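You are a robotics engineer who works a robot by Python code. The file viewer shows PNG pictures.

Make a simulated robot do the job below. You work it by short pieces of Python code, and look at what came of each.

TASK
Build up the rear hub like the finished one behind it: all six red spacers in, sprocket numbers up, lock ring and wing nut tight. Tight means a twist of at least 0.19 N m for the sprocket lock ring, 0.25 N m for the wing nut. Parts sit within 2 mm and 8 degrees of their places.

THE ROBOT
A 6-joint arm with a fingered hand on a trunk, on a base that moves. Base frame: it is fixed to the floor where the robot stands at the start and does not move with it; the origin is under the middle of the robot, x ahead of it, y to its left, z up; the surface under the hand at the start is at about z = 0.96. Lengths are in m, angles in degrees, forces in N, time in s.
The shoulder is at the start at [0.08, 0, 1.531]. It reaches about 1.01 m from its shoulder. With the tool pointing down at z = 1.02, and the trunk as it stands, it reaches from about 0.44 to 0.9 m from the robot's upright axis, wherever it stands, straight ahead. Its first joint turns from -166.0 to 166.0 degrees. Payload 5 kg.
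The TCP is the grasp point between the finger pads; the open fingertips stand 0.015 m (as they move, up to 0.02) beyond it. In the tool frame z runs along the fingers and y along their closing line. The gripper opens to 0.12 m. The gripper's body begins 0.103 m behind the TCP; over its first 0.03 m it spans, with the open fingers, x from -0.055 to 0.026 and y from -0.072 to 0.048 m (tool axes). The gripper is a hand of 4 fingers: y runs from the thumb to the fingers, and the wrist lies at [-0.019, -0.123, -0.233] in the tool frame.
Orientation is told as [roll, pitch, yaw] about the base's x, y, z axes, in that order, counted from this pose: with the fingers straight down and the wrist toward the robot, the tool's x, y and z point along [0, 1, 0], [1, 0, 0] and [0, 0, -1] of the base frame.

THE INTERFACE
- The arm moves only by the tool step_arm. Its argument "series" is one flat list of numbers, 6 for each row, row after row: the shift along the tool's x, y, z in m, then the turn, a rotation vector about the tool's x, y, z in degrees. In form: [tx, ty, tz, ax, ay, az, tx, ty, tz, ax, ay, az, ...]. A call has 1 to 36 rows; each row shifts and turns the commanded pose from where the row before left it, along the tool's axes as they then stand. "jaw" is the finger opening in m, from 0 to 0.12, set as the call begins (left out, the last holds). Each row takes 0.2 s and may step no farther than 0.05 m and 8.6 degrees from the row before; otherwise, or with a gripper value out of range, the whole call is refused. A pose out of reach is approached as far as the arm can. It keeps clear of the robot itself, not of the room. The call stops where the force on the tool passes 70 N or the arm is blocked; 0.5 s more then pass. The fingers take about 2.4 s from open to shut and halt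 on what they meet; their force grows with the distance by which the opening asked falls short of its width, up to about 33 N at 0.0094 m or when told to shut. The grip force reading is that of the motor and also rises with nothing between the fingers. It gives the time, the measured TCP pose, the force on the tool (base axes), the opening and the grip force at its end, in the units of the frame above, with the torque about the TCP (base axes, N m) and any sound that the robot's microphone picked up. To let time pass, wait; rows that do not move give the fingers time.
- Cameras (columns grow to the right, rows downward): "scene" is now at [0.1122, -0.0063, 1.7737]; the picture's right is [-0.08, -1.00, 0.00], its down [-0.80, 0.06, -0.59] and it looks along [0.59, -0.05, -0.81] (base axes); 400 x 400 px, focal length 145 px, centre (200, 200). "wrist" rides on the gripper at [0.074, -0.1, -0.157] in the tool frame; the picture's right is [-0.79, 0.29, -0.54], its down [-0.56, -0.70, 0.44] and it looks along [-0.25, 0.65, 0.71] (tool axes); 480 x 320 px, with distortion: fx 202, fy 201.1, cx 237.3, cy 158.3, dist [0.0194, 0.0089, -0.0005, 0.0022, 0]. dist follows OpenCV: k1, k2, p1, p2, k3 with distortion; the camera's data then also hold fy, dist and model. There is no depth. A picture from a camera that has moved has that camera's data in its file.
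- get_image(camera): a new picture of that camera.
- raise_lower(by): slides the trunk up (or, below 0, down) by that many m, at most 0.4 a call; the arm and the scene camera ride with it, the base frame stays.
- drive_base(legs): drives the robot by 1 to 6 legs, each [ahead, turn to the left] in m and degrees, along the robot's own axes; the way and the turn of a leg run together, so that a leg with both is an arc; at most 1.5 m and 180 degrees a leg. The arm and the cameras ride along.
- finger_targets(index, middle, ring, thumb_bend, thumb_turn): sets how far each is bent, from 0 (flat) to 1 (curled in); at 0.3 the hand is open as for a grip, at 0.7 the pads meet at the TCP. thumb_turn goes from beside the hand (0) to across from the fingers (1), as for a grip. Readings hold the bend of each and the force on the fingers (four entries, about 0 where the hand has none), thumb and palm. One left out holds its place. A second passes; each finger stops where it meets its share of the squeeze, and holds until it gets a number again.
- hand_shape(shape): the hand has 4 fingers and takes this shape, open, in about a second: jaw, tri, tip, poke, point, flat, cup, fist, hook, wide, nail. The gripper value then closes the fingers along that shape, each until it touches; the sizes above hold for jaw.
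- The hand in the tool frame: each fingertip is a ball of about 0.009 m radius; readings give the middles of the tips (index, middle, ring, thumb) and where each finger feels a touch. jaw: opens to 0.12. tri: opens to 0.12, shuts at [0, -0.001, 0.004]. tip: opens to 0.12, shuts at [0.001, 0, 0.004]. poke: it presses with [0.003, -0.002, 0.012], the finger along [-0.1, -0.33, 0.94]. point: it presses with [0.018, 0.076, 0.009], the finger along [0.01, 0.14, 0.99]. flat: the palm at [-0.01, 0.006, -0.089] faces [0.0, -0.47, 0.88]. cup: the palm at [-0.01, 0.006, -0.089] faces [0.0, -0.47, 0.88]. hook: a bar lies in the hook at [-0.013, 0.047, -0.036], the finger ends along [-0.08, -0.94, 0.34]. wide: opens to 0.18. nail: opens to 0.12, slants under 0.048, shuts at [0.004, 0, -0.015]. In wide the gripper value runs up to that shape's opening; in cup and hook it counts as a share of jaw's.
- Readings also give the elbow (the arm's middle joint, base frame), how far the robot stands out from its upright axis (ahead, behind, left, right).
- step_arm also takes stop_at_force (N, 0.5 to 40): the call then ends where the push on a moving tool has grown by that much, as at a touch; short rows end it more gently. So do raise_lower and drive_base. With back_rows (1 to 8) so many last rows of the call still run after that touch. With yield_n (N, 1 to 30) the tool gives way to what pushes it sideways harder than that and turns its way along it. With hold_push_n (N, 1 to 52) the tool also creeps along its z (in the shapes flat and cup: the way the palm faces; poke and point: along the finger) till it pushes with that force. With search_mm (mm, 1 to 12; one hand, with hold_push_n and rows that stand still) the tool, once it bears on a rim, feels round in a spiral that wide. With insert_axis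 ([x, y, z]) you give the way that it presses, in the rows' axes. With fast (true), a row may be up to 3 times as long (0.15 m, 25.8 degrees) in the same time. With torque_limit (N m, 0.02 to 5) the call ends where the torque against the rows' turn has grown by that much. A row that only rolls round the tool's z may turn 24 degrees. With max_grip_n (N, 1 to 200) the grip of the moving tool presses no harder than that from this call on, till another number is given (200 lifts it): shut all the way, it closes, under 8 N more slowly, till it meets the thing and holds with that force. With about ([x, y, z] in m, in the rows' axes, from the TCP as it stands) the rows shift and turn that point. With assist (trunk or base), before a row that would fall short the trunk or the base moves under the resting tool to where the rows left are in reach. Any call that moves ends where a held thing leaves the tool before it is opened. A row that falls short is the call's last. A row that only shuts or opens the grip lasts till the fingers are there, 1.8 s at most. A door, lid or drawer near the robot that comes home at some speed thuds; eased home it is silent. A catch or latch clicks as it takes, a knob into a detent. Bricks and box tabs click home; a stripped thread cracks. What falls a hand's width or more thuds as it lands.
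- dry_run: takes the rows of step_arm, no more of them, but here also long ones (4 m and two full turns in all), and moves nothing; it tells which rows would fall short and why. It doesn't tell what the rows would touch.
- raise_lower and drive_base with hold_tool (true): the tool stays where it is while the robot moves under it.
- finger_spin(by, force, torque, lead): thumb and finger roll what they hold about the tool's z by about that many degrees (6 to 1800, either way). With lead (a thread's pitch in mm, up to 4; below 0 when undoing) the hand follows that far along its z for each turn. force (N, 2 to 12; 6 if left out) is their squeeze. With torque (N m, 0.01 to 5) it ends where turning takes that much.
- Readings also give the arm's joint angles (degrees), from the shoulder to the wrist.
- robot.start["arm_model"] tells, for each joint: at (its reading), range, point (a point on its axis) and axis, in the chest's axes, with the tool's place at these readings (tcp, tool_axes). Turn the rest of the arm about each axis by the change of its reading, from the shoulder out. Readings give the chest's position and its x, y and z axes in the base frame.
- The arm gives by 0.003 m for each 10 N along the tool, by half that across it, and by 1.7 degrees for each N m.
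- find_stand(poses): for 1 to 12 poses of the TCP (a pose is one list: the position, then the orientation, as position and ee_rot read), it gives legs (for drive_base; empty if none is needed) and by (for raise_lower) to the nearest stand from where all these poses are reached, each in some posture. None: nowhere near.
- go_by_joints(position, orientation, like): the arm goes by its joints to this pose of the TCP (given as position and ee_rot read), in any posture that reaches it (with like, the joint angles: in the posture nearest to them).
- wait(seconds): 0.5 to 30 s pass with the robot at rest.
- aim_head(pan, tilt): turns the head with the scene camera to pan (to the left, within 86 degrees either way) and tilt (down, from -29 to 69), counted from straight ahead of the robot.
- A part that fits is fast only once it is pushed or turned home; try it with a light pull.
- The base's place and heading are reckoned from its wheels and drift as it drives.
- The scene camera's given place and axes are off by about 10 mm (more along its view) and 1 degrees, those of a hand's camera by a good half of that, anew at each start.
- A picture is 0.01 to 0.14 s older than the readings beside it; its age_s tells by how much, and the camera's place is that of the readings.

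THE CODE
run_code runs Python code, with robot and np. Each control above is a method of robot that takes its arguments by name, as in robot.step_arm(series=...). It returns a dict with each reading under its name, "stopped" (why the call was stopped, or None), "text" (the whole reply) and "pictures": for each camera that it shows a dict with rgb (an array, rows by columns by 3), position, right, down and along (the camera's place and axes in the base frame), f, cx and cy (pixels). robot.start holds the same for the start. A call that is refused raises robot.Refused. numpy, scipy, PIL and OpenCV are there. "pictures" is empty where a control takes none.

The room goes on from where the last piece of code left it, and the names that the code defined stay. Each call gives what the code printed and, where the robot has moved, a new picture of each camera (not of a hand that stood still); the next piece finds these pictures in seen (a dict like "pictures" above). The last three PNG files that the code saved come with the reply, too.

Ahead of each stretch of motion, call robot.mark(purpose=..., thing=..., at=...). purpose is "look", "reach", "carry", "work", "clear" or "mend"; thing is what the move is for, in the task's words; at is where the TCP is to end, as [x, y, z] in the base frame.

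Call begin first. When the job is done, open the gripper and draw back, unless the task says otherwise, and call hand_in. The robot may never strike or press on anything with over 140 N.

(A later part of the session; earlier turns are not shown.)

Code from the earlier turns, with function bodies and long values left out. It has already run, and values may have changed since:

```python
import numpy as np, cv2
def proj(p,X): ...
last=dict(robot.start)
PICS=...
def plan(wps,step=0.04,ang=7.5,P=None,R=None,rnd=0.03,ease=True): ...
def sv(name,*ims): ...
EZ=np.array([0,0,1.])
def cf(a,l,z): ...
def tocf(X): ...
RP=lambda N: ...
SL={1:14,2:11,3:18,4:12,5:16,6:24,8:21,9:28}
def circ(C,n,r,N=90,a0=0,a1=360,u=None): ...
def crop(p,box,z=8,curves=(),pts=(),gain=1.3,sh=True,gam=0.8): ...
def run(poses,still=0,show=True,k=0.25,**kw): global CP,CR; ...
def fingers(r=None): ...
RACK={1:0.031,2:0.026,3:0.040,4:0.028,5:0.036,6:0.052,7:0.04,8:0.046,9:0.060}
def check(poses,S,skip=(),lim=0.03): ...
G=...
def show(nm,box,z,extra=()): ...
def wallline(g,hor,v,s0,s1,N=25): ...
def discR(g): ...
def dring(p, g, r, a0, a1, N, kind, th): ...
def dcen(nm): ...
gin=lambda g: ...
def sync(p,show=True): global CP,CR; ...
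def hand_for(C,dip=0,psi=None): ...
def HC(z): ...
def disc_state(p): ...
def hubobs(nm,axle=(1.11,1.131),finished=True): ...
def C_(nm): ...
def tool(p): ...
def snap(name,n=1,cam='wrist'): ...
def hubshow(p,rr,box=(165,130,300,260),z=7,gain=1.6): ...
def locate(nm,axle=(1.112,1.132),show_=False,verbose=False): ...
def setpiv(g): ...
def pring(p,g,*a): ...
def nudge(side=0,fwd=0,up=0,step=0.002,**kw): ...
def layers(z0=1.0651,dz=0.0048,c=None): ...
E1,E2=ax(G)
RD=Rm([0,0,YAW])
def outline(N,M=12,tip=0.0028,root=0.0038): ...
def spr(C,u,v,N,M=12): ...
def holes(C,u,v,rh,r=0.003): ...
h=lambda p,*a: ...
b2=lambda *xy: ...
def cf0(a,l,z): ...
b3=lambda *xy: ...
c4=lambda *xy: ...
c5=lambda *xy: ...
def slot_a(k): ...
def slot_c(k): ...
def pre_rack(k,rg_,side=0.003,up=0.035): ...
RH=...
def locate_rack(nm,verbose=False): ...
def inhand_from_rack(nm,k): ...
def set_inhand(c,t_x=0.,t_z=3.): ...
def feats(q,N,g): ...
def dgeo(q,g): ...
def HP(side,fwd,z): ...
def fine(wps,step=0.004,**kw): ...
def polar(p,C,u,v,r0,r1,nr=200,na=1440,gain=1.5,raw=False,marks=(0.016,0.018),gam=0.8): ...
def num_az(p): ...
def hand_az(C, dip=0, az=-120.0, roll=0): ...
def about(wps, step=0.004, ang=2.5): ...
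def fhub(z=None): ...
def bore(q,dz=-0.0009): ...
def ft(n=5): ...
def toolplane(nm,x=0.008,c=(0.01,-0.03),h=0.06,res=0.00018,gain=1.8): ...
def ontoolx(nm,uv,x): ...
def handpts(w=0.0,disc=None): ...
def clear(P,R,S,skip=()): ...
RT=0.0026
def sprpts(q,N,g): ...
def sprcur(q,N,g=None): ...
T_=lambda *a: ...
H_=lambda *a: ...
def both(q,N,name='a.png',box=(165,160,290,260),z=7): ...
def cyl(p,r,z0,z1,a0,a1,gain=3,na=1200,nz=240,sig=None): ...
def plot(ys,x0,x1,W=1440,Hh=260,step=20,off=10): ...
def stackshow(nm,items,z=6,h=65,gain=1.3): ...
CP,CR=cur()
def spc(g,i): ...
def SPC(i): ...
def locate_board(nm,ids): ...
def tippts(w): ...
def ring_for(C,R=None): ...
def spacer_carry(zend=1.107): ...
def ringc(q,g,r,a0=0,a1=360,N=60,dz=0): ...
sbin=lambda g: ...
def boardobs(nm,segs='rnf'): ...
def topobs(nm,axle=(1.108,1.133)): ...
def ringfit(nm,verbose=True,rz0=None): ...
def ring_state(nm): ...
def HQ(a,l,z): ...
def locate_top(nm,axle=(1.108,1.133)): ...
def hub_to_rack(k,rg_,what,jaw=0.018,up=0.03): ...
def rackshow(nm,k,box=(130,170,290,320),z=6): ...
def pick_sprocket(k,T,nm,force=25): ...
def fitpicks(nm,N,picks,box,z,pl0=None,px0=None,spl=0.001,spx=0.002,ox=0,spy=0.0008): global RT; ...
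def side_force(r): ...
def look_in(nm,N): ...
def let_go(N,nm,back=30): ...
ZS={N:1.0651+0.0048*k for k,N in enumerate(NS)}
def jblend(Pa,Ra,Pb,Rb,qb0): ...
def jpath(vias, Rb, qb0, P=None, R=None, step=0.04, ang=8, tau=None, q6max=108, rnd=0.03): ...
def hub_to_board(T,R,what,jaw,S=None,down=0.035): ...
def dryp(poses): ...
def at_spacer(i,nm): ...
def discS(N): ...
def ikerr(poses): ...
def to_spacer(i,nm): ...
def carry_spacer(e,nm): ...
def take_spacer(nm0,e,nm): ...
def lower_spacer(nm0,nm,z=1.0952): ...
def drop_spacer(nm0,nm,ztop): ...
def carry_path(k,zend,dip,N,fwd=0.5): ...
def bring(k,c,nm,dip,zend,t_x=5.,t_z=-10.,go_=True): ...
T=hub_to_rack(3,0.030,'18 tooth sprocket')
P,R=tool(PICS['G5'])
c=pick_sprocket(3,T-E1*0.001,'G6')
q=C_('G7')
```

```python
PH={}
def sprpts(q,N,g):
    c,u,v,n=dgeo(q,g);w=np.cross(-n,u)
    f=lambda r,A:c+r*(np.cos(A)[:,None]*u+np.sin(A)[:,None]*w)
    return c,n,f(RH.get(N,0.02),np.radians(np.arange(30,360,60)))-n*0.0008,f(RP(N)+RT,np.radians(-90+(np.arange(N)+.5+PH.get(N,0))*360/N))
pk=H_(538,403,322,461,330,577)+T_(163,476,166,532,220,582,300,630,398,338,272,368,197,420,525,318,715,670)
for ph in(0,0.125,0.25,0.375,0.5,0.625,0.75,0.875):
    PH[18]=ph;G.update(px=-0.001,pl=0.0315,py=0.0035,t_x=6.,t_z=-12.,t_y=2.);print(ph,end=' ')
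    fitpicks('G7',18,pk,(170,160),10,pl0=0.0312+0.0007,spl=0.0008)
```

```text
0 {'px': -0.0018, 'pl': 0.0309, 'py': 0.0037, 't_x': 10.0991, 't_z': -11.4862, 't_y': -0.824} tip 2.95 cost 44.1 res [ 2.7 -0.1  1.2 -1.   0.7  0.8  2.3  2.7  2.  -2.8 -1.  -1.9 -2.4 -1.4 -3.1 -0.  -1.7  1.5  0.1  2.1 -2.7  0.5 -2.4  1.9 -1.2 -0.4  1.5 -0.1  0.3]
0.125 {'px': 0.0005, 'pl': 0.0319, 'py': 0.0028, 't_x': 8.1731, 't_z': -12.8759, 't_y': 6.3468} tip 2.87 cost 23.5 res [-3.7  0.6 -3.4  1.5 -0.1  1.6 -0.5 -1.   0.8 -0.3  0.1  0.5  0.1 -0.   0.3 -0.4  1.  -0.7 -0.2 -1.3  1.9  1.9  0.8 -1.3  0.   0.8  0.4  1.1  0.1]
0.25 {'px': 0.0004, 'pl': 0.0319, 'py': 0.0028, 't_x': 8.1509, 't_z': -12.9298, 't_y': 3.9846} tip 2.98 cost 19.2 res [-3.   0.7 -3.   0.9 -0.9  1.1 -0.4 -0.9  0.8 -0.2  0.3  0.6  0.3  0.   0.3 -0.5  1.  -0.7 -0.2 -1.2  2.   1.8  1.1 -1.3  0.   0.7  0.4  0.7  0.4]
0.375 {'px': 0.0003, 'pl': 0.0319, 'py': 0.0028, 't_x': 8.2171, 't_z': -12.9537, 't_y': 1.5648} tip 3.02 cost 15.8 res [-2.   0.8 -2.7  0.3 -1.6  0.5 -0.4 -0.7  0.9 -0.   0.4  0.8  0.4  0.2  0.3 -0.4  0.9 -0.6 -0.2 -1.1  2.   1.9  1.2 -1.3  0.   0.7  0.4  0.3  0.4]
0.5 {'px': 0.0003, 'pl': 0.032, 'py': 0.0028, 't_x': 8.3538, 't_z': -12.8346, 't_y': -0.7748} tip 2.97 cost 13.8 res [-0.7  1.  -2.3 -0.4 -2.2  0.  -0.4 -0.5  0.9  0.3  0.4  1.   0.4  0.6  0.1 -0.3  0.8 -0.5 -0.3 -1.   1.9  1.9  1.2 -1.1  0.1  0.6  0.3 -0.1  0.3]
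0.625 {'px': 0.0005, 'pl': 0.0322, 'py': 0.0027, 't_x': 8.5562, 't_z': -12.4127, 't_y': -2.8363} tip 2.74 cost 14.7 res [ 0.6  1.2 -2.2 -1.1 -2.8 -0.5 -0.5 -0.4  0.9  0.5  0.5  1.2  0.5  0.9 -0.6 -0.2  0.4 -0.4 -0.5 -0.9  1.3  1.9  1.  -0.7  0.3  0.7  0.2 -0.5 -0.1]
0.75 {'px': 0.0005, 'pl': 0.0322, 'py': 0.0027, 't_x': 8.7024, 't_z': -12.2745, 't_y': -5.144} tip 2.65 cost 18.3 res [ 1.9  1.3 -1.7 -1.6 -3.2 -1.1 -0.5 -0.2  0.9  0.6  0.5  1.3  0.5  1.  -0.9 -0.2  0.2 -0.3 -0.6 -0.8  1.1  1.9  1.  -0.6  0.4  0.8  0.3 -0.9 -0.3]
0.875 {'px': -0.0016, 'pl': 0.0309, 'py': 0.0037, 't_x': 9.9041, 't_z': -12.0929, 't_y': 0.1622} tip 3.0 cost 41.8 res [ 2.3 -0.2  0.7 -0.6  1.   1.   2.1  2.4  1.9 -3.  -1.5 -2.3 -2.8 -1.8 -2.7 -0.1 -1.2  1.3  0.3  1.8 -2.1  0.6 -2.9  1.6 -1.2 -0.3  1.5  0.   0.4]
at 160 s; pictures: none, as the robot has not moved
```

```python
def teeth(c,u,w,N):
    a=np.arange(0,360,360/N/8);ph=((a+90)*N/360-PH.get(N,0))%1
    r=RP(N)-0.0035+(RT+0.0035)*(1-abs(ph-.5)*2)**1.3
    return c+r[:,None]*(np.cos(np.radians(a))[:,None]*u+np.sin(np.radians(a))[:,None]*w)
def sprcur(q,N,g=None):
    g=g or G;c,u,v,n=dgeo(q,g);w=np.cross(-n,u)
    out=[teeth(c-n*.0009,u,w,N),bore(q)[::3]]
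    if N>=18: out.append(holes(c-n*.0009,u,v,RH[N],0.004))
    return out
def rackshow(nm,k,box=(130,170,290,320),z=6,gain=1.4):
    q=C_(nm);c=slot_c(k)-E1*0.0009;N=SL[k]
    cur_=[teeth(c,EZ,E2,N),circ(c,E1,0.0175,30)]
    if N>=18: cur_.append(holes(c,EZ,E2,RH[N],0.0035))
    return crop(q,box,z,cur_,gain=gain)
for rh in(0.025,0.026,0.027,0.028):
  for ph in(0.375,0.5,0.625):
    RH[18]=rh;PH[18]=ph;G.update(px=-0.001,pl=0.0315,py=0.0035,t_x=6.,t_z=-12.,t_y=2.);print(rh,ph,end=' ')
    fitpicks('G7',18,pk,(170,160),10,pl0=0.0312+0.0007,spl=0.0008)
RH[18]=0.027;PH[18]=.5
print(list(PICS))
for nm in PICS:
    try:
        q=C_(nm);d=slot_c(3)-q['position'];uv=proj(q,slot_c(3))
        if 20<uv[0]<460 and 20<uv[1]<300 and d@E1>0: print(nm,round(np.linalg.norm(d),3),round(d@E1/np.linalg.norm(d),2),uv.round(0))
    except Exception as ex: pass
```

```text
0.025 0.375 {'px': 0.0007, 'pl': 0.0318, 'py': 0.0029, 't_x': 8.6668, 't_z': -12.7575, 't_y': 1.5186} tip 2.7 cost 13.1 res [-2.3  1.8 -1.3  1.   0.1  0.  -0.5 -0.8  0.7 -0.   0.1  0.8  0.   0.4  0.1 -0.6  0.9 -0.8 -0.3 -1.2  1.8  1.7  0.7 -1.2 -0.1  0.9  0.5  0.3 -0.2]
0.025 0.5 {'px': 0.0006, 'pl': 0.0319, 'py': 0.0029, 't_x': 8.7337, 't_z': -12.6447, 't_y': -0.7532} tip 2.74 cost 10.5 res [-1.1  2.  -0.6  0.5 -0.7 -0.5 -0.5 -0.6  0.8  0.2  0.3  1.1  0.2  0.7 -0.1 -0.6  0.8 -0.7 -0.3 -1.1  1.7  1.7  0.9 -1.  -0.1  0.8  0.5 -0.1 -0.1]
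0.025 0.625 {'px': 0.0007, 'pl': 0.032, 'py': 0.0028, 't_x': 8.8192, 't_z': -12.3471, 't_y': -2.8532} tip 2.57 cost 10.7 res [ 0.1  2.1 -0.2 -0.2 -1.6 -0.9 -0.5 -0.4  0.8  0.5  0.3  1.2  0.3  0.9 -0.7 -0.4  0.4 -0.6 -0.5 -1.   1.2  1.8  0.8 -0.8  0.1  0.9  0.3 -0.5 -0.5]
0.026 0.375 {'px': 0.0005, 'pl': 0.0318, 'py': 0.0029, 't_x': 8.4341, 't_z': -12.8909, 't_y': 1.577} tip 2.9 cost 13.9 res [-2.1  1.4 -2.1  0.6 -0.8  0.3 -0.4 -0.8  0.8 -0.   0.3  0.8  0.3  0.3  0.2 -0.6  0.9 -0.8 -0.2 -1.2  1.9  1.7  1.1 -1.3 -0.1  0.7  0.5  0.3  0.2]
0.026 0.5 {'px': 0.0004, 'pl': 0.0319, 'py': 0.0028, 't_x': 8.5374, 't_z': -12.7654, 't_y': -0.7535} tip 2.9 cost 11.7 res [-0.9  1.5 -1.6  0.1 -1.5 -0.2 -0.4 -0.6  0.9  0.3  0.4  1.   0.4  0.6  0.1 -0.4  0.8 -0.6 -0.3 -1.   1.8  1.8  1.1 -1.1  0.   0.7  0.4 -0.1  0.2]
0.026 0.625 {'px': 0.0005, 'pl': 0.0321, 'py': 0.0027, 't_x': 8.6792, 't_z': -12.4038, 't_y': -2.8467} tip 2.7 cost 12.2 res [ 0.5  1.7 -1.3 -0.6 -2.2 -0.7 -0.5 -0.4  0.9  0.5  0.4  1.2  0.4  0.9 -0.6 -0.3  0.4 -0.5 -0.5 -0.9  1.3  1.9  1.  -0.7  0.2  0.8  0.3 -0.5 -0.2]
0.027 0.375 {'px': 0.0003, 'pl': 0.0319, 'py': 0.0028, 't_x': 8.2171, 't_z': -12.9537, 't_y': 1.5648} tip 3.02 cost 15.8 res [-2.   0.8 -2.7  0.3 -1.6  0.5 -0.4 -0.7  0.9 -0.   0.4  0.8  0.4  0.2  0.3 -0.4  0.9 -0.6 -0.2 -1.1  2.   1.9  1.2 -1.3  0.   0.7  0.4  0.3  0.4]
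0.027 0.5 {'px': 0.0003, 'pl': 0.032, 'py': 0.0028, 't_x': 8.3538, 't_z': -12.8346, 't_y': -0.7748} tip 2.97 cost 13.8 res [-0.7  1.  -2.3 -0.4 -2.2  0.  -0.4 -0.5  0.9  0.3  0.4  1.   0.4  0.6  0.1 -0.3  0.8 -0.5 -0.3 -1.   1.9  1.9  1.2 -1.1  0.1  0.6  0.3 -0.1  0.3]
0.027 0.625 {'px': 0.0005, 'pl': 0.0322, 'py': 0.0027, 't_x': 8.5562, 't_z': -12.4127, 't_y': -2.8363} tip 2.74 cost 14.7 res [ 0.6  1.2 -2.2 -1.1 -2.8 -0.5 -0.5 -0.4  0.9  0.5  0.5  1.2  0.5  0.9 -0.6 -0.2  0.4 -0.4 -0.5 -0.9  1.3  1.9  1.  -0.7  0.3  0.7  0.2 -0.5 -0.1]
0.028 0.375 {'px': 0.0001, 'pl': 0.032, 'py': 0.0026, 't_x': 7.964, 't_z': -12.9357, 't_y': 1.5016} tip 3.13 cost 18.5 res [-2.   0.3 -3.2 -0.1 -2.3  0.8 -0.4 -0.7  0.9 -0.   0.4  0.7  0.4  0.2  0.4 -0.1  1.  -0.4 -0.2 -1.   2.1  2.   1.3 -1.2  0.1  0.6  0.2  0.3  0.7]
0.028 0.5 {'px': 0.0002, 'pl': 0.0321, 'py': 0.0026, 't_x': 8.1146, 't_z': -12.8181, 't_y': -0.8145} tip 3.05 cost 16.6 res [-0.6  0.5 -2.9 -0.8 -2.8  0.3 -0.4 -0.5  0.9  0.2  0.4  1.   0.4  0.5  0.1 -0.   0.8 -0.3 -0.3 -0.9  1.9  2.   1.3 -1.   0.2  0.6  0.1 -0.1  0.5]
0.028 0.625 {'px': 0.0004, 'pl': 0.0322, 'py': 0.0026, 't_x': 8.3442, 't_z': -12.373, 't_y': -2.8528} tip 2.79 cost 17.7 res [ 0.8  0.5 -2.8 -1.4 -3.3 -0.3 -0.5 -0.4  0.9  0.4  0.5  1.2  0.5  0.8 -0.7 -0.   0.4 -0.3 -0.5 -0.8  1.3  2.   1.1 -0.7  0.4  0.7  0.1 -0.5 -0. ]
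['W0', 'A1', 'S1', 'A2', 'A3', 'A4', 'A5', 'A6', 'B1', 'B2', 'B3', 'B4', 'B5', 'B6', 'C1', 'C2', 'C3', 'C4', 'C5', 'C6', 'S2', 'C7', 'C8', 'C9', 'C10', 'C11', 'C12', 'D0', 'D1', 'D2', 'D3', 'D4', 'D5', 'D6', 'E1', 'E2', 'E3', 'E4', 'E5', 'E6', 'F1', 'F2', 'F3', 'F4', 'F5', 'F6', 'F7', 'F8', 'F9', 'F10', 'F11', 'G1', 'G2', 'G3', 'G4', 'G5', 'G6', 'G7']
S1 0.95 0.57 [254. 212.]
A2 0.279 0.68 [150.  84.]
A3 0.219 0.22 [ 43. 178.]
S2 0.911 0.59 [257. 205.]
C12 0.24 0.25 [255.  42.]
D0 0.313 0.19 [270.  36.]
D1 0.482 0.35 [397. 274.]
D2 0.462 0.36 [438. 277.]
D3 0.462 0.36 [438. 277.]
D4 0.397 0.24 [302. 287.]
D5 0.389 0.26 [308. 287.]
D6 0.389 0.26 [307. 286.]
F1 0.54 0.16 [369. 128.]
F2 0.54 0.16 [369. 128.]
F3 0.396 0.25 [300. 286.]
F4 0.39 0.26 [307. 284.]
F5 0.389 0.26 [307. 285.]
G1 0.597 0.15 [378. 129.]
G2 0.396 0.25 [300. 285.]
G3 0.39 0.26 [307. 285.]
G4 0.39 0.26 [307. 285.]
G5 0.256 0.39 [211. 217.]
G6 0.231 0.44 [223. 210.]
at 160 s; pictures: none, as the robot has not moved
```

```python
def rect(q,c,u,w,h=0.045,n=450,gain=1.3,marks=None):
    import cv2
    t=np.linspace(-h,h,n);X,Y=np.meshgrid(t,t)
    Pts=c+X.reshape(-1,1)*(-w)+(-Y.reshape(-1,1))*u
    uv=proj(q,Pts).reshape(n,n,2).astype(np.float32)
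    im=cv2.remap(np.clip(q['rgb'].astype(np.float32)*gain,0,255),uv[...,0],uv[...,1],cv2.INTER_CUBIC)
    im=np.clip(im,0,255).astype(np.uint8).copy()
    for cur_ in (marks or []):
        d=cur_-c;x=((-d@w)+h)/(2*h)*(n-1);y=((-d@u)+h)/(2*h)*(n-1)
        for a,b in zip(x,y): cv2.circle(im,(int(round(a)),int(round(b))),1,(255,0,0),-1)
    return im
RH[18]=0.0255;PH[18]=.5;G.update(px=-0.001,pl=0.0315,py=0.0035,t_x=6.,t_z=-12.,t_y=2.)
fitpicks('G7',18,pk,(170,160),10,pl0=0.0312+0.0007,spl=0.0008)
ims=[]
for nm in('A2','G5'):
    c=slot_c(3)-E1*0.0009;ims.append(rect(C_(nm),c,EZ,E2,marks=[teeth(c,EZ,E2,18),holes(c,EZ,E2,RH[18],0.0035)]))
q=C_('G7');c,u,v,n=dgeo(q,G);ims.append(rect(q,c-n*.0009,u,np.cross(-n,u),gain=1.1,marks=sprcur(q,18)))
from PIL import Image
Image.fromarray(np.hstack(ims)).save('a.png')
sv('b.png',crop(q,(170,160,280,255),10,sprcur(q,18),gain=1.2))
```

```text
{'px': 0.0005, 'pl': 0.0319, 'py': 0.0029, 't_x': 8.6286, 't_z': -12.7137, 't_y': -0.7523} tip 2.84 cost 10.9 res [-1.   1.8 -1.1  0.3 -1.1 -0.4 -0.4 -0.6  0.9  0.2  0.3  1.1  0.3  0.6  0.  -0.5  0.8 -0.7 -0.3 -1.1  1.8  1.8  1.1 -1.  -0.   0.7  0.4 -0.1  0.1]
at 160 s; pictures: a.png, b.png
```

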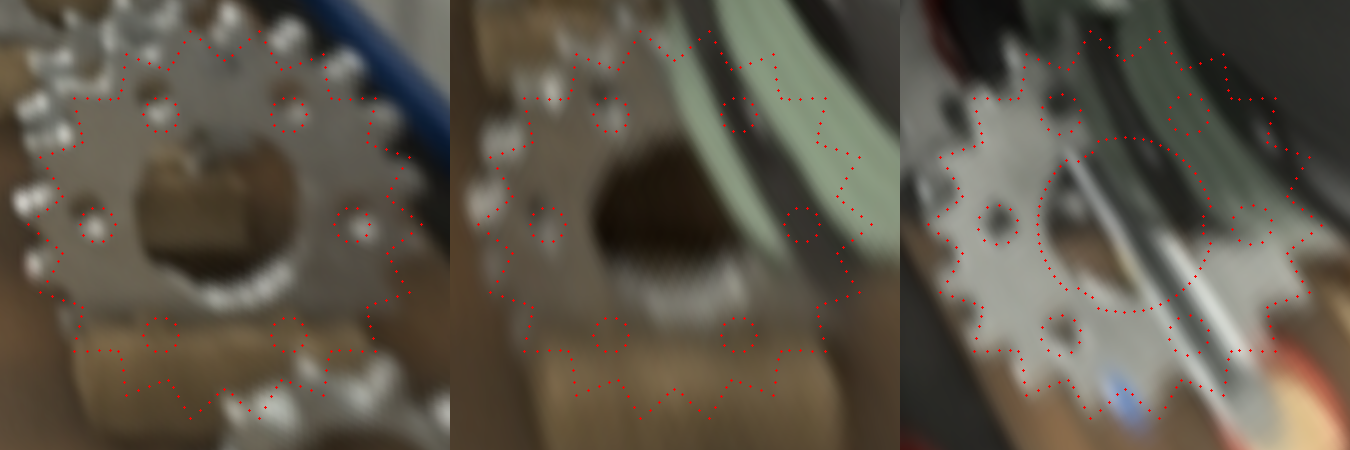

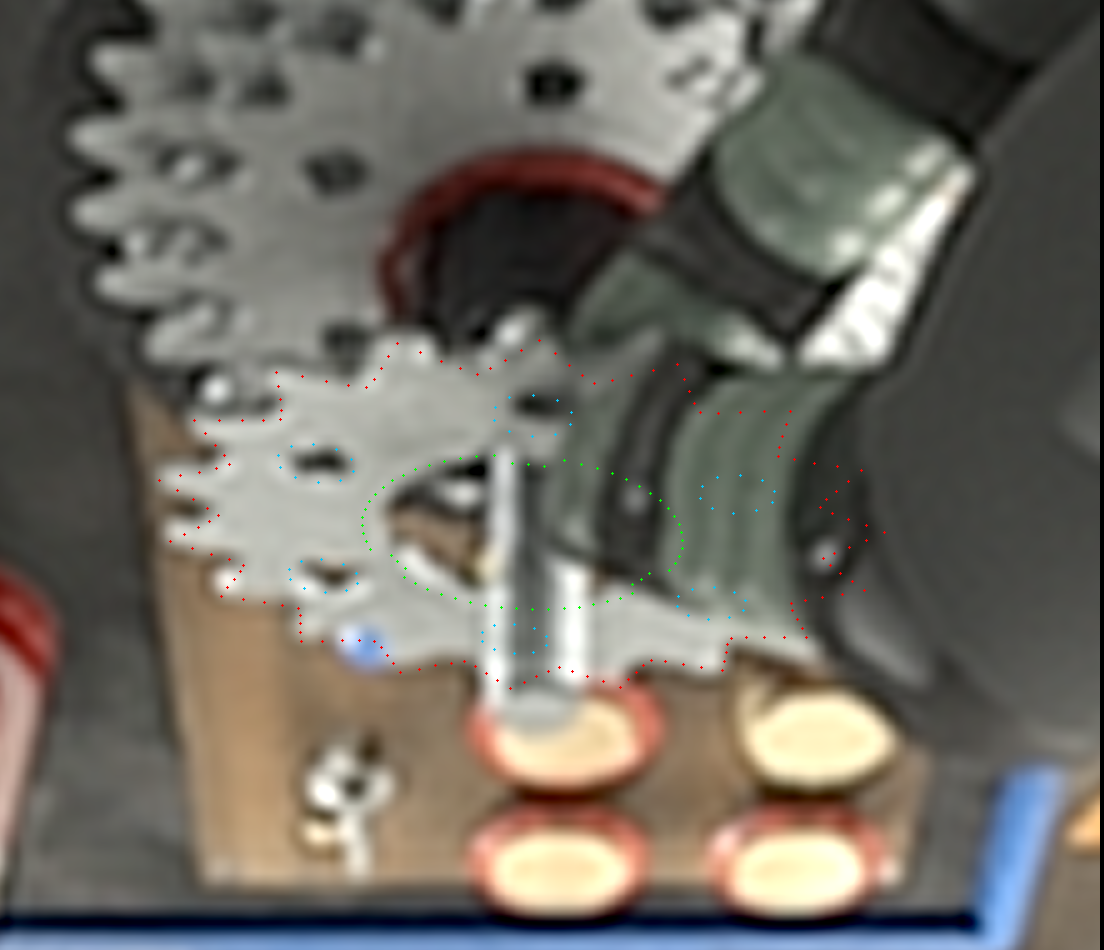

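```python
RH[19]=0.0278;PH.clear();G.update(px=-0.001,pl=0.030,py=0.0035,t_x=6.,t_z=-12.,t_y=2.)
fitpicks('G7',19,pk,(170,160),10,pl0=0.0312-0.002+0.0007,spl=0.0008)
q=C_('G7');sv('b.png',crop(q,(170,160,280,255),10,sprcur(q,19),gain=1.2))
def slotc(k,N): return cf(slot_a(k),-0.097,0.9689+RP(N))
rows=[]
for k,Ns,nms in((5,(16,17),('A2','G6')),(4,(12,13),('G5','G6')),(1,(14,15),('A2','A1'))):
    ims=[]
    for nm in nms:
        for N in Ns:
            c=slotc(k,N)-E1*0.0009;ims.append(rect(C_(nm),c,EZ,E2,h=0.04,n=360,marks=[teeth(c,EZ,E2,N),circ(c,E1,0.0175,30)]))
    rows.append(np.hstack(ims))
Image.fromarray(np.vstack(rows)).save('a.png')
```

```text
{'px': -0.0011, 'pl': 0.03, 'py': 0.0026, 't_x': 7.9692, 't_z': -14.0128, 't_y': 0.5788} tip 2.73 cost 5.7 res [ 1.7  0.3 -1.3 -0.  -0.   0.5 -0.2 -0.3  1.1  0.2  0.3  0.6 -0.2 -0.1 -1.3 -0.7  0.  -0.3 -0.4 -0.6  0.6  0.9 -0.  -0.5  0.2 -0.1  0.1  0.1 -0.1]
at 160 s; pictures: b.png, a.png
```

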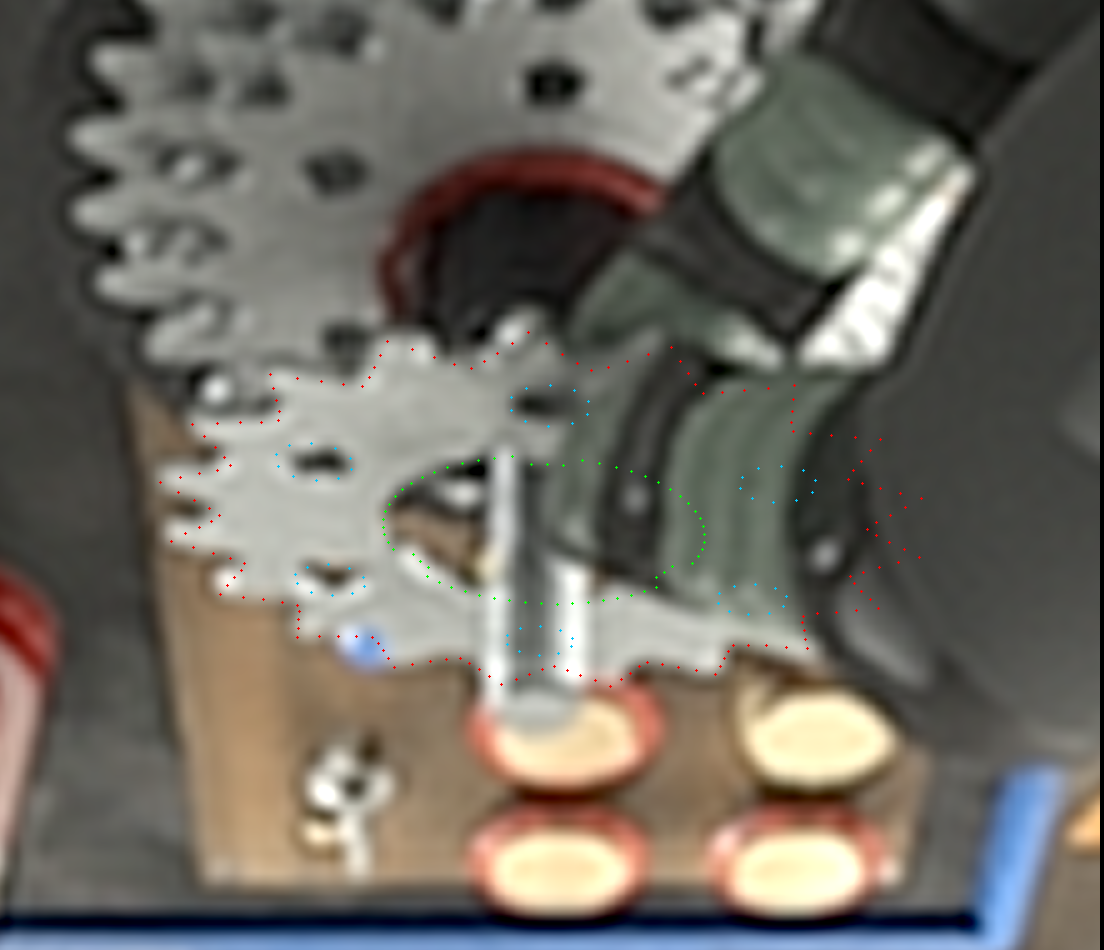

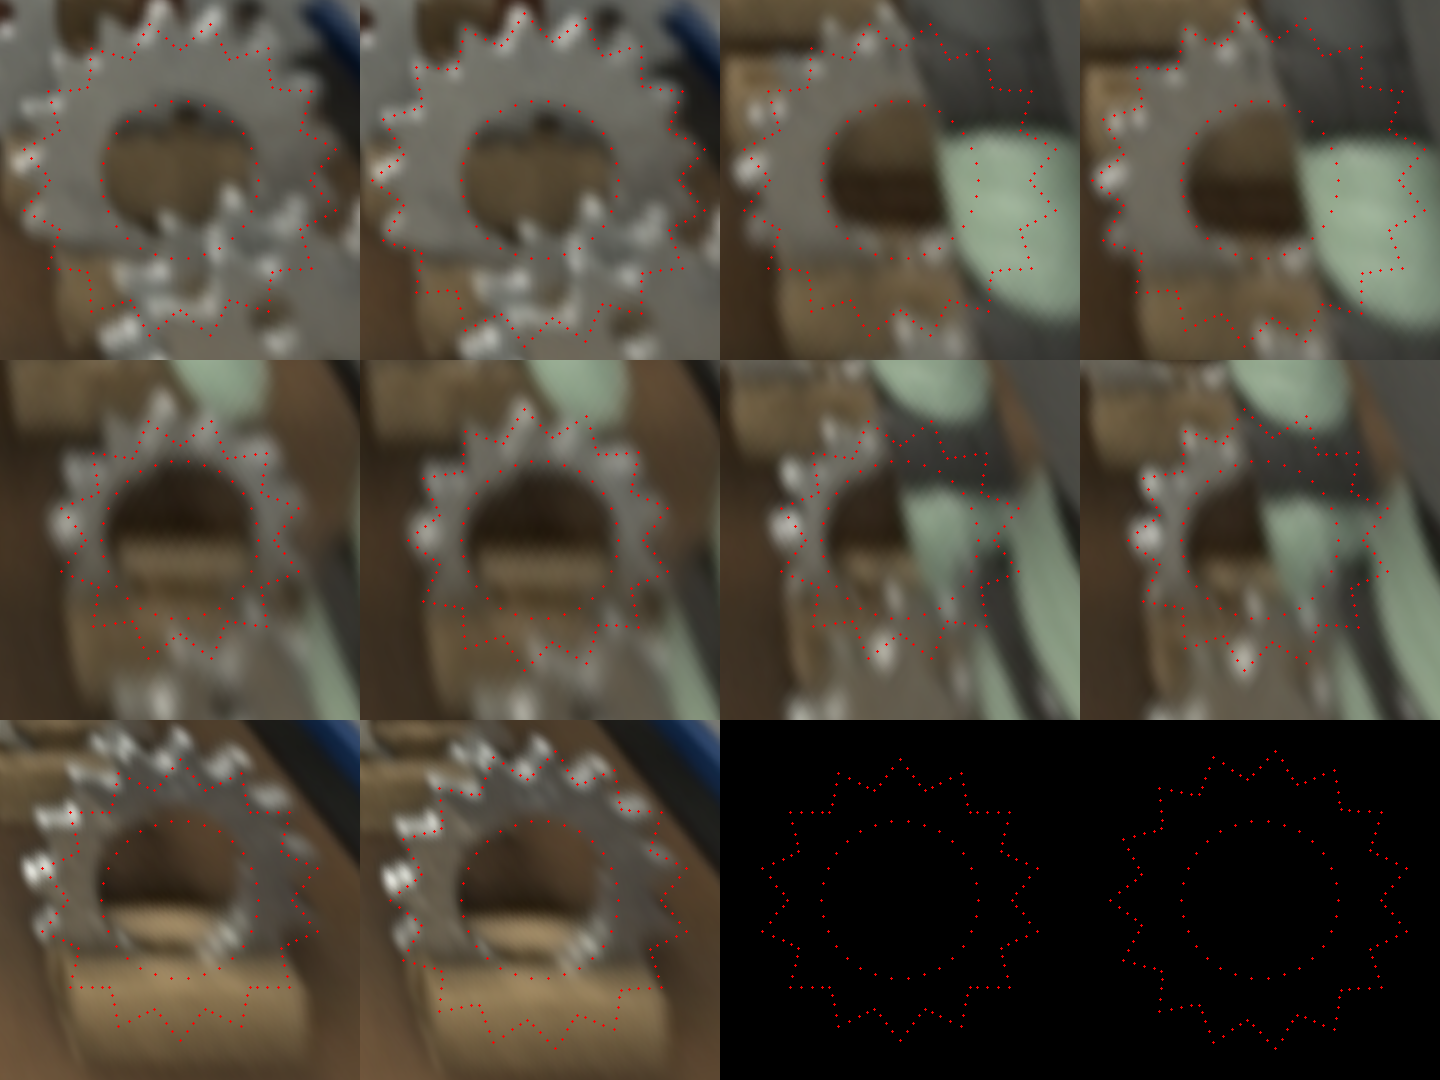

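```python
SL.update({1:15,3:19,4:13,5:17});order=[28,24,21,19,17,15,13,11]
for i,N in enumerate(order): ZS[N]=1.0651+0.0048*i
RACK.update({1:RP(15)+.003,4:RP(13)+.003,5:RP(17)+.003})
G['t_y']=1.0
disc_state(PICS['G7']);sync(PICS['G7'])
robot.mark(purpose='carry',thing='19 tooth sprocket',at=list(hand_az(HP(0,-1.2,1.0935),10)[0]))
r=run(about([hand_az(HP(0,1.5,1.106),13)]))
snap('G8',12);locate('G8');disc_state(PICS['G8']);print(num_az(PICS['G8']))
q=C_('G8');sv('a.png',crop(q,(170,160,280,255),10,sprcur(q,19),gain=1.2))
```

```text
disc centre off axis (side,fwd) mm [-1.36  0.98] z 1.1123 normal [  3.8 -10.9]
cam-pose minus cmd [ 0.07  1.71 -0.72] [ 0.04 -0.19  0.39]
t 160.5 cf [0.6355 0.0751 1.1164] rpy [-32.1, 64.6, -172.6] err mm [-2.1 -1.3  0.3] [-0.4  0.2  0. ] F [0.2, -0.6, -0.1] T [-0.01, 0.05, 0.01] w 0.0001 g 25.5 stop: None
G8 pose corr [ 0.61 -0.72 -1.03] [-0.05 -0.01  0.03]
disc centre off axis (side,fwd) mm [-0.05  0.71] z 1.1062 normal [ -0.  -13.2]
-120.11626650523101
at 160 s; pictures: scene, wrist, a.png
```

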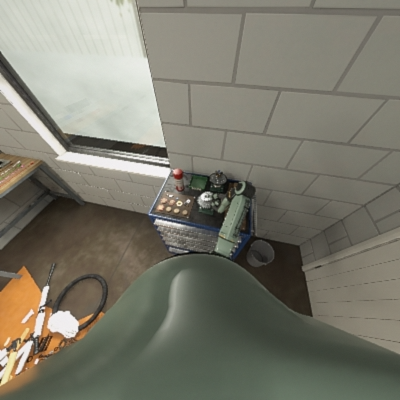

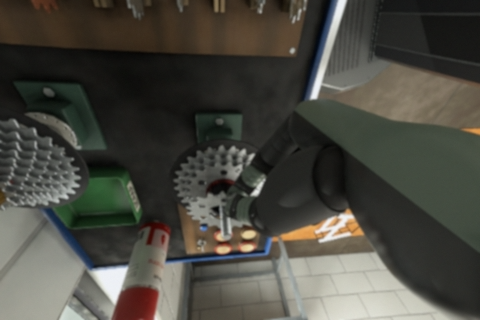

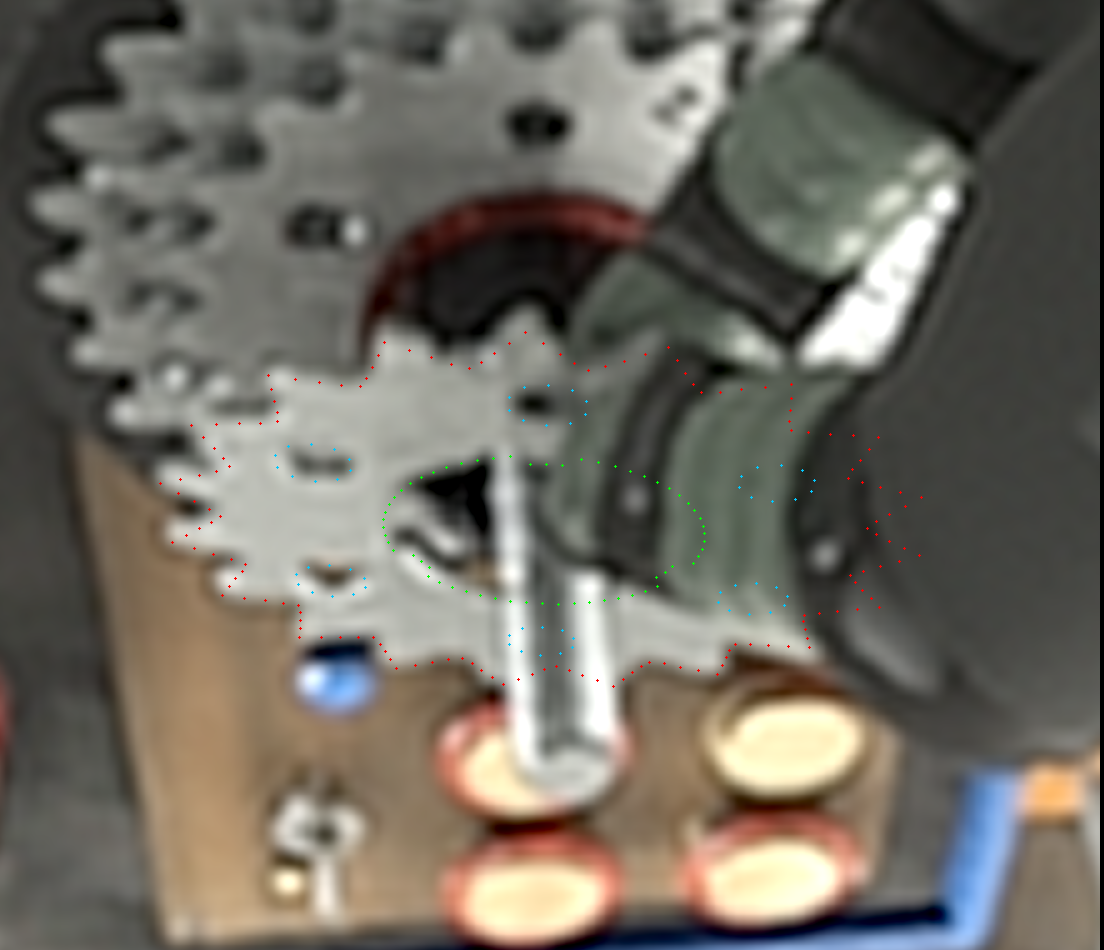

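```python
sync(PICS['G8'])
wp=[hand_az(HP(.2,1.8,1.103),13),hand_az(HP(.2,1.6,1.099),13),hand_az(HP(.2,-1.2,1.0985),13),hand_az(HP(.2,-1.5,1.096),10),hand_az(HP(.2,-1.2,1.0935),9)]
poses=about(wp,step=.0025,ang=2.5);check(poses,tippts(0),lim=.01)
r=run(poses,stop_at_force=5);fingers()
look_in('G9',19)
```

```text
cam-pose minus cmd [-0.09 -0.08  0.28] [-0.3   0.06 -0.07]
rows 10 near: {'hub': (0.003, 3), 'stack': (0.001, 9)} ik err 0.0 q end [  32.   18.    0.   96.   40. -108.  130.] max dq [1. 1. 0. 0. 1. 1. 1.]
t 162.9 cf [0.6374 0.0726 1.1016] rpy [-39.6, 68.0, -179.6] err mm [ 1.3 -1.9  0.2] [ 0.2  0.  -0.1] F [0.0, -0.8, 1.8] T [0.07, -0.01, -0.01] w 0.0001 g 25.3 stop: None
   bend: [0.69, 1.0, 1.0, 0.71, 1.0]
   finger forces: [23.9, 0.0, 0.0, 0.0, 25.2, 0.0]
   fingertips: [[0.0031, 0.006, 0.0061], [-0.0116, -0.0022, -0.0694], [-0.0334, -0.0053, -0.0775], [-0.0001, -0.0079, 0.003]]
   touch: [[0.0021, 0.0004, 0.0043], -, -, [0.0018, -0.0007, 0.0035]]
   joint angles: [31.9, 18.6, 0.0, 95.6, 40.2, -107.9, 129.7]
G9 pose corr [ 1.57 -0.87 -0.84] [-0.11 -0.03 -0.  ]
disc centre off axis (side,fwd) mm [ 0.9 -0.5] z 1.0946 normal [-0.3 -8.8]
number at -120.0
at 163 s; pictures: scene, wrist, a.png
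```

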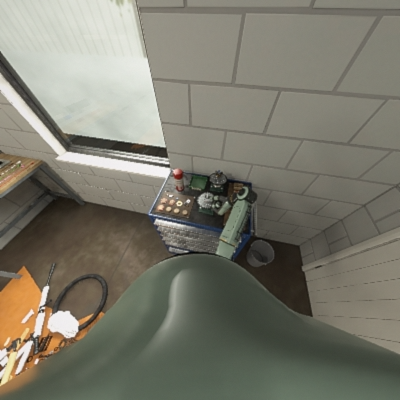

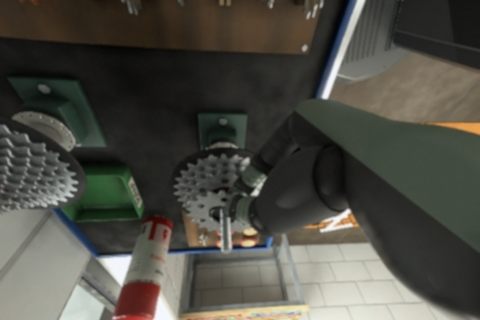

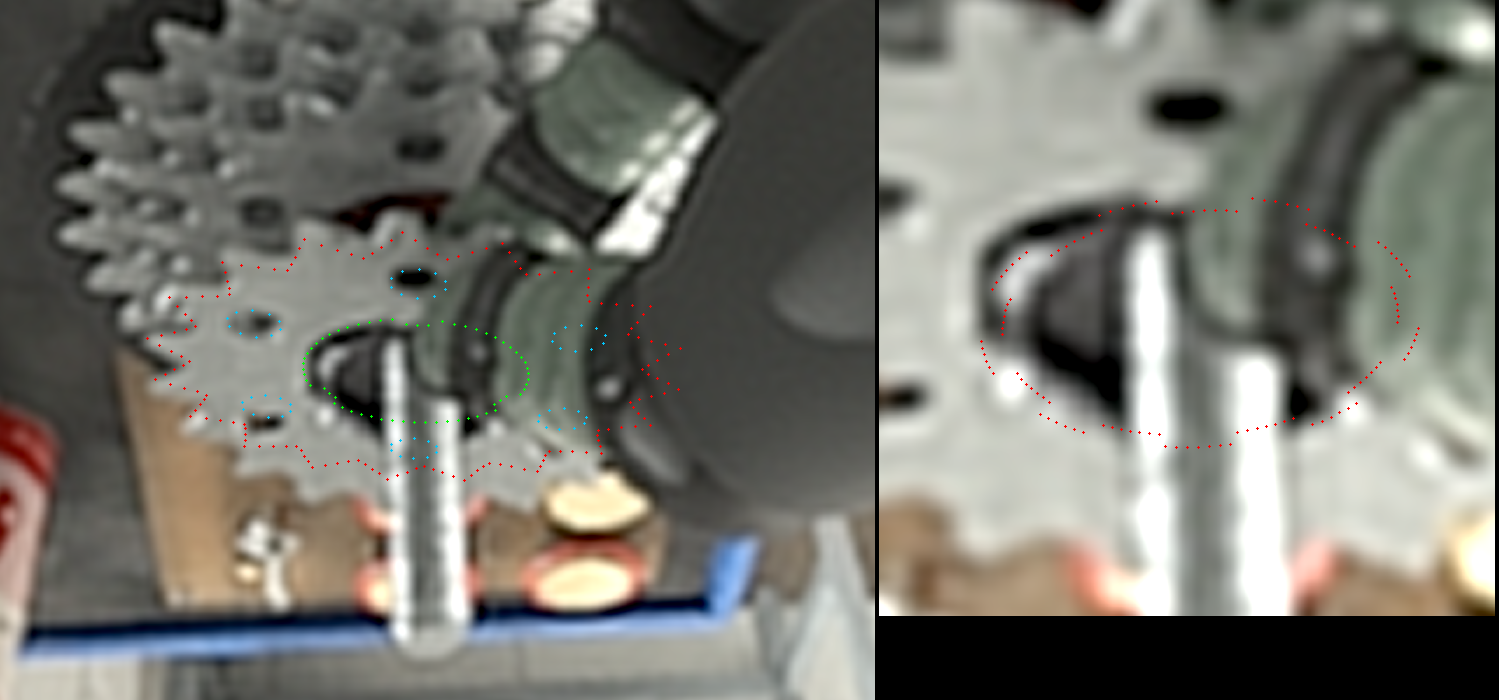

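```python
q=C_('G9');sv('a.png',crop(q,(170,160,280,255),10,[],gain=1.1))
w=robot.start and None
print(last['ft_force'])
```

```text
[0.0, -0.8, 1.8]
at 163 s; pictures: a.png
```

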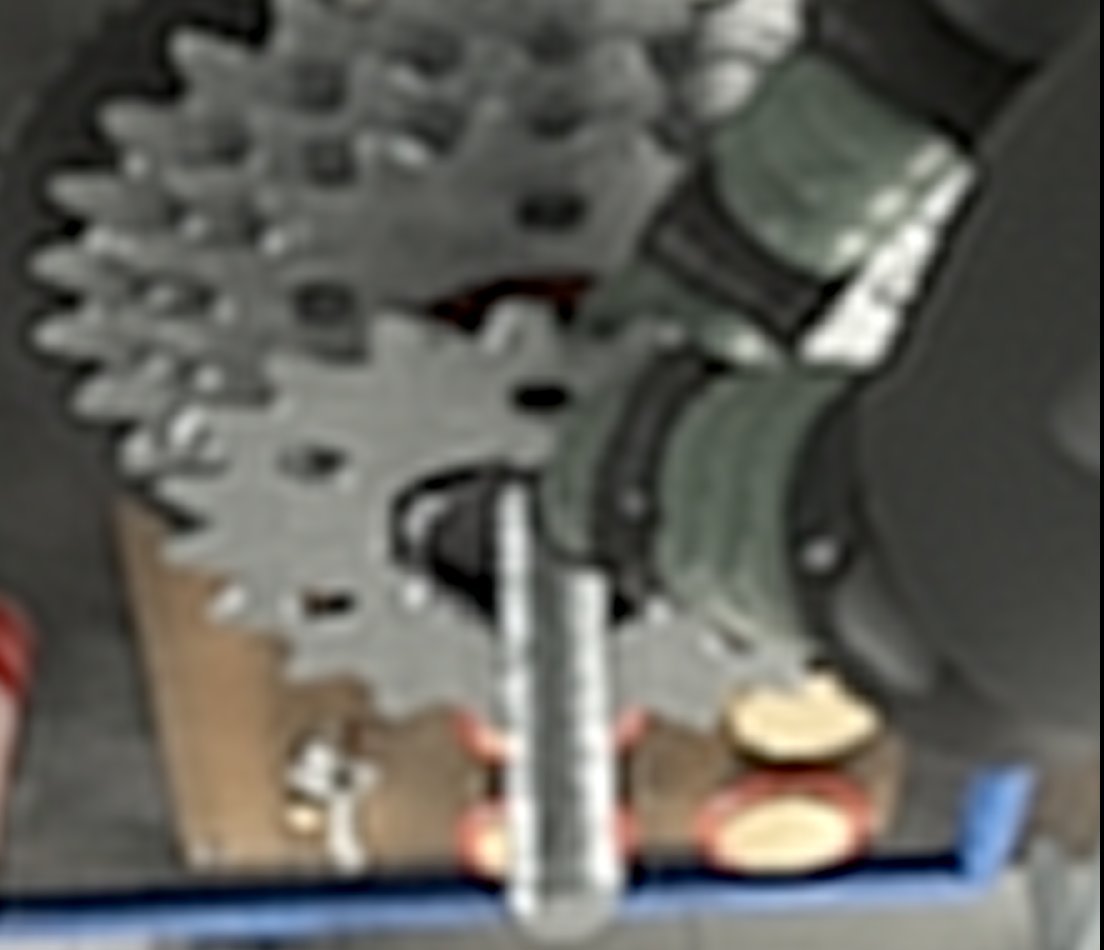

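```python
Gs=dict(G)
fitpicks('G9',19,H_(541,397,310,461,328,603)+T_(520,298,378,312,268,358,155,487,163,548,210,612,288,678,392,718,706,726),(170,160),10,pl0=0.030,px0=-0.0011,spl=0.0008)
disc_state(PICS['G9']);print(num_az(PICS['G9']))
q=C_('G9');sv('a.png',crop(q,(170,160,280,255),10,sprcur(q,19),gain=1.1))
sv('b.png',crop(q,(200,195,250,235),22,[fhub()[::2],bore(q)[::2]],gain=1.5))
```

```text
{'px': -0.0011, 'pl': 0.0301, 'py': 0.0026, 't_x': 13.0427, 't_z': -8.8297, 't_y': 2.2641} tip 2.86 cost 5.5 res [ 0.1 -0.  -0.5  0.4 -1.   1.   0.1  0.5  0.6 -0.1 -0.4 -1.2 -0.  -1.1  0.3  0.6  0.5  0.9  0.3 -0.8 -0.7 -0.8  1.2 -0.   0.1 -0.   0.1  0.4  0.1]
disc centre off axis (side,fwd) mm [ 1.53 -0.14] z 1.0972 normal [-5.3 -3.7]
-119.9876821010621
at 163 s; pictures: a.png, b.png
```

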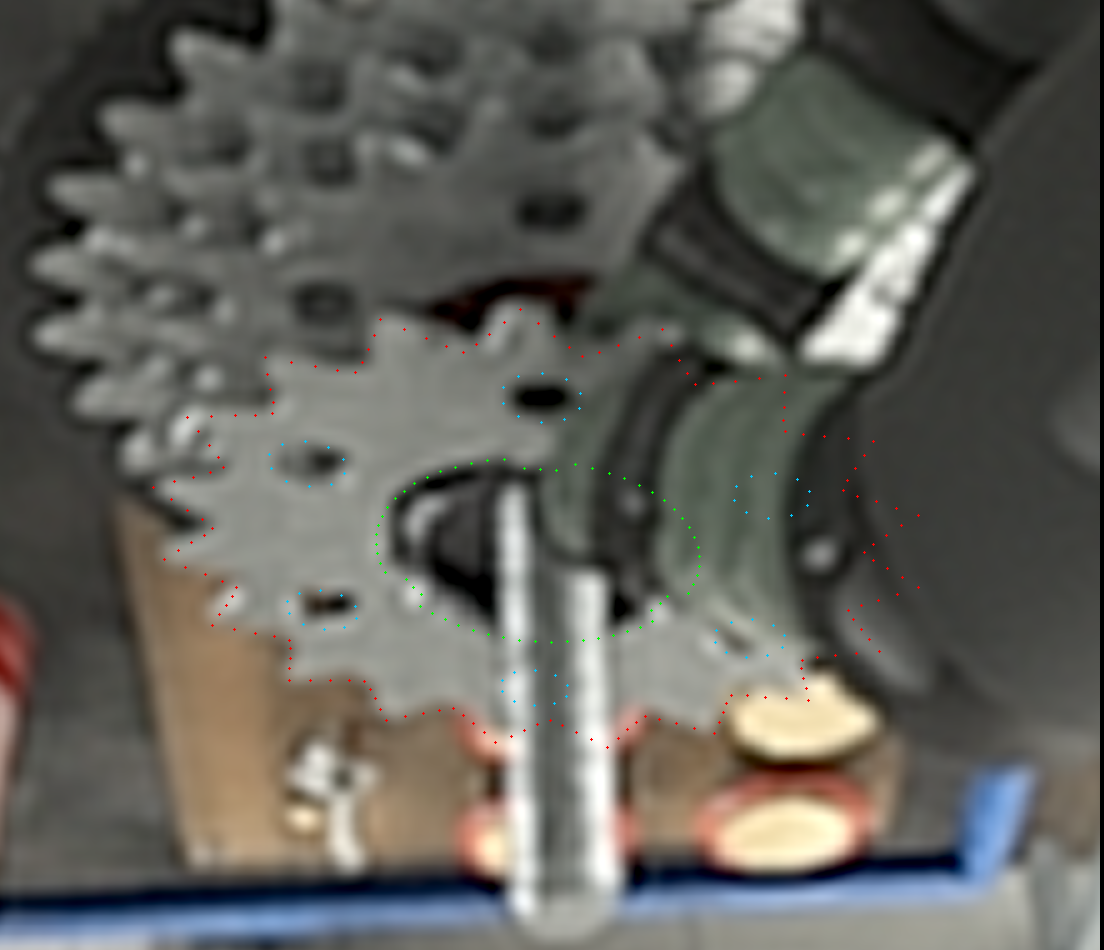

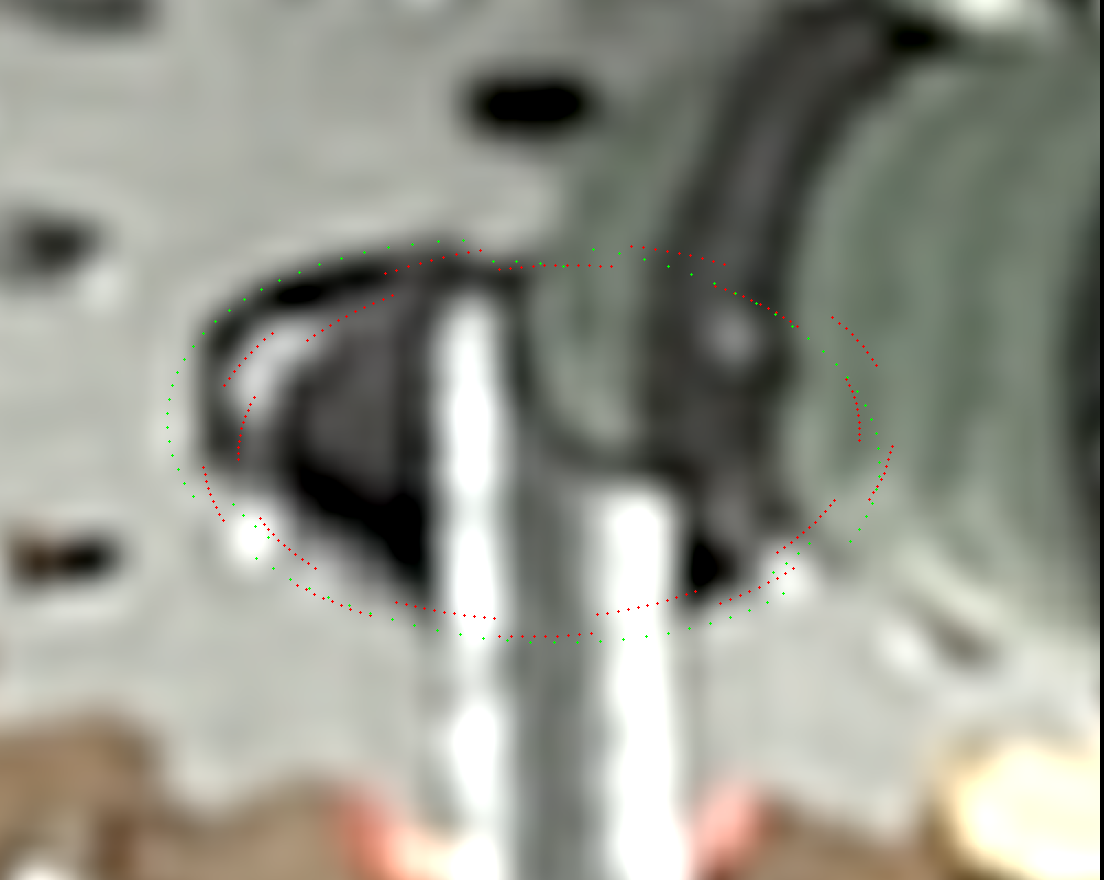

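```python
sync(PICS['G9'])
r=nudge(-1.6,-0.6,0,step=0.0008,still=1,stop_at_force=5);side_force(r);fingers()
look_in('G10',19)
```

```text
cam-pose minus cmd [0.64 0.41 0.96] [ 0.16  0.01 -0.02]
t 163.9 cf [0.6362 0.0741 1.1017] rpy [-39.5, 68.0, -179.5] err mm [ 1.2 -0.8 -0.7] [-0.   0.  -0.1] F [2.3, 0.8, 1.3] T [0.04, -0.01, -0.01] w 0.0001 g 24.8 stop: None
force side,fwd,up [0.95 2.24 1.3 ]
   bend: [0.69, 1.0, 1.0, 0.71, 1.0]
   finger forces: [24.0, 0.0, 0.0, 0.0, 25.2, 0.0]
   fingertips: [[0.0031, 0.006, 0.0061], [-0.0116, -0.0022, -0.0694], [-0.0334, -0.0053, -0.0775], [0.0009, -0.008, 0.0033]]
   touch: [[0.002, 0.0006, 0.0045], -, -, [0.0018, -0.0011, 0.005]]
   joint angles: [31.9, 18.3, 0.0, 96.0, 40.2, -107.9, 129.7]
G10 pose corr [ 0.77 -0.72  0.34] [-0.08 -0.02  0.01]
disc centre off axis (side,fwd) mm [ 0.39 -0.35] z 1.0965 normal [-5.3 -3.7]
number at -120.0
at 164 s; pictures: scene, wrist, a.png
```

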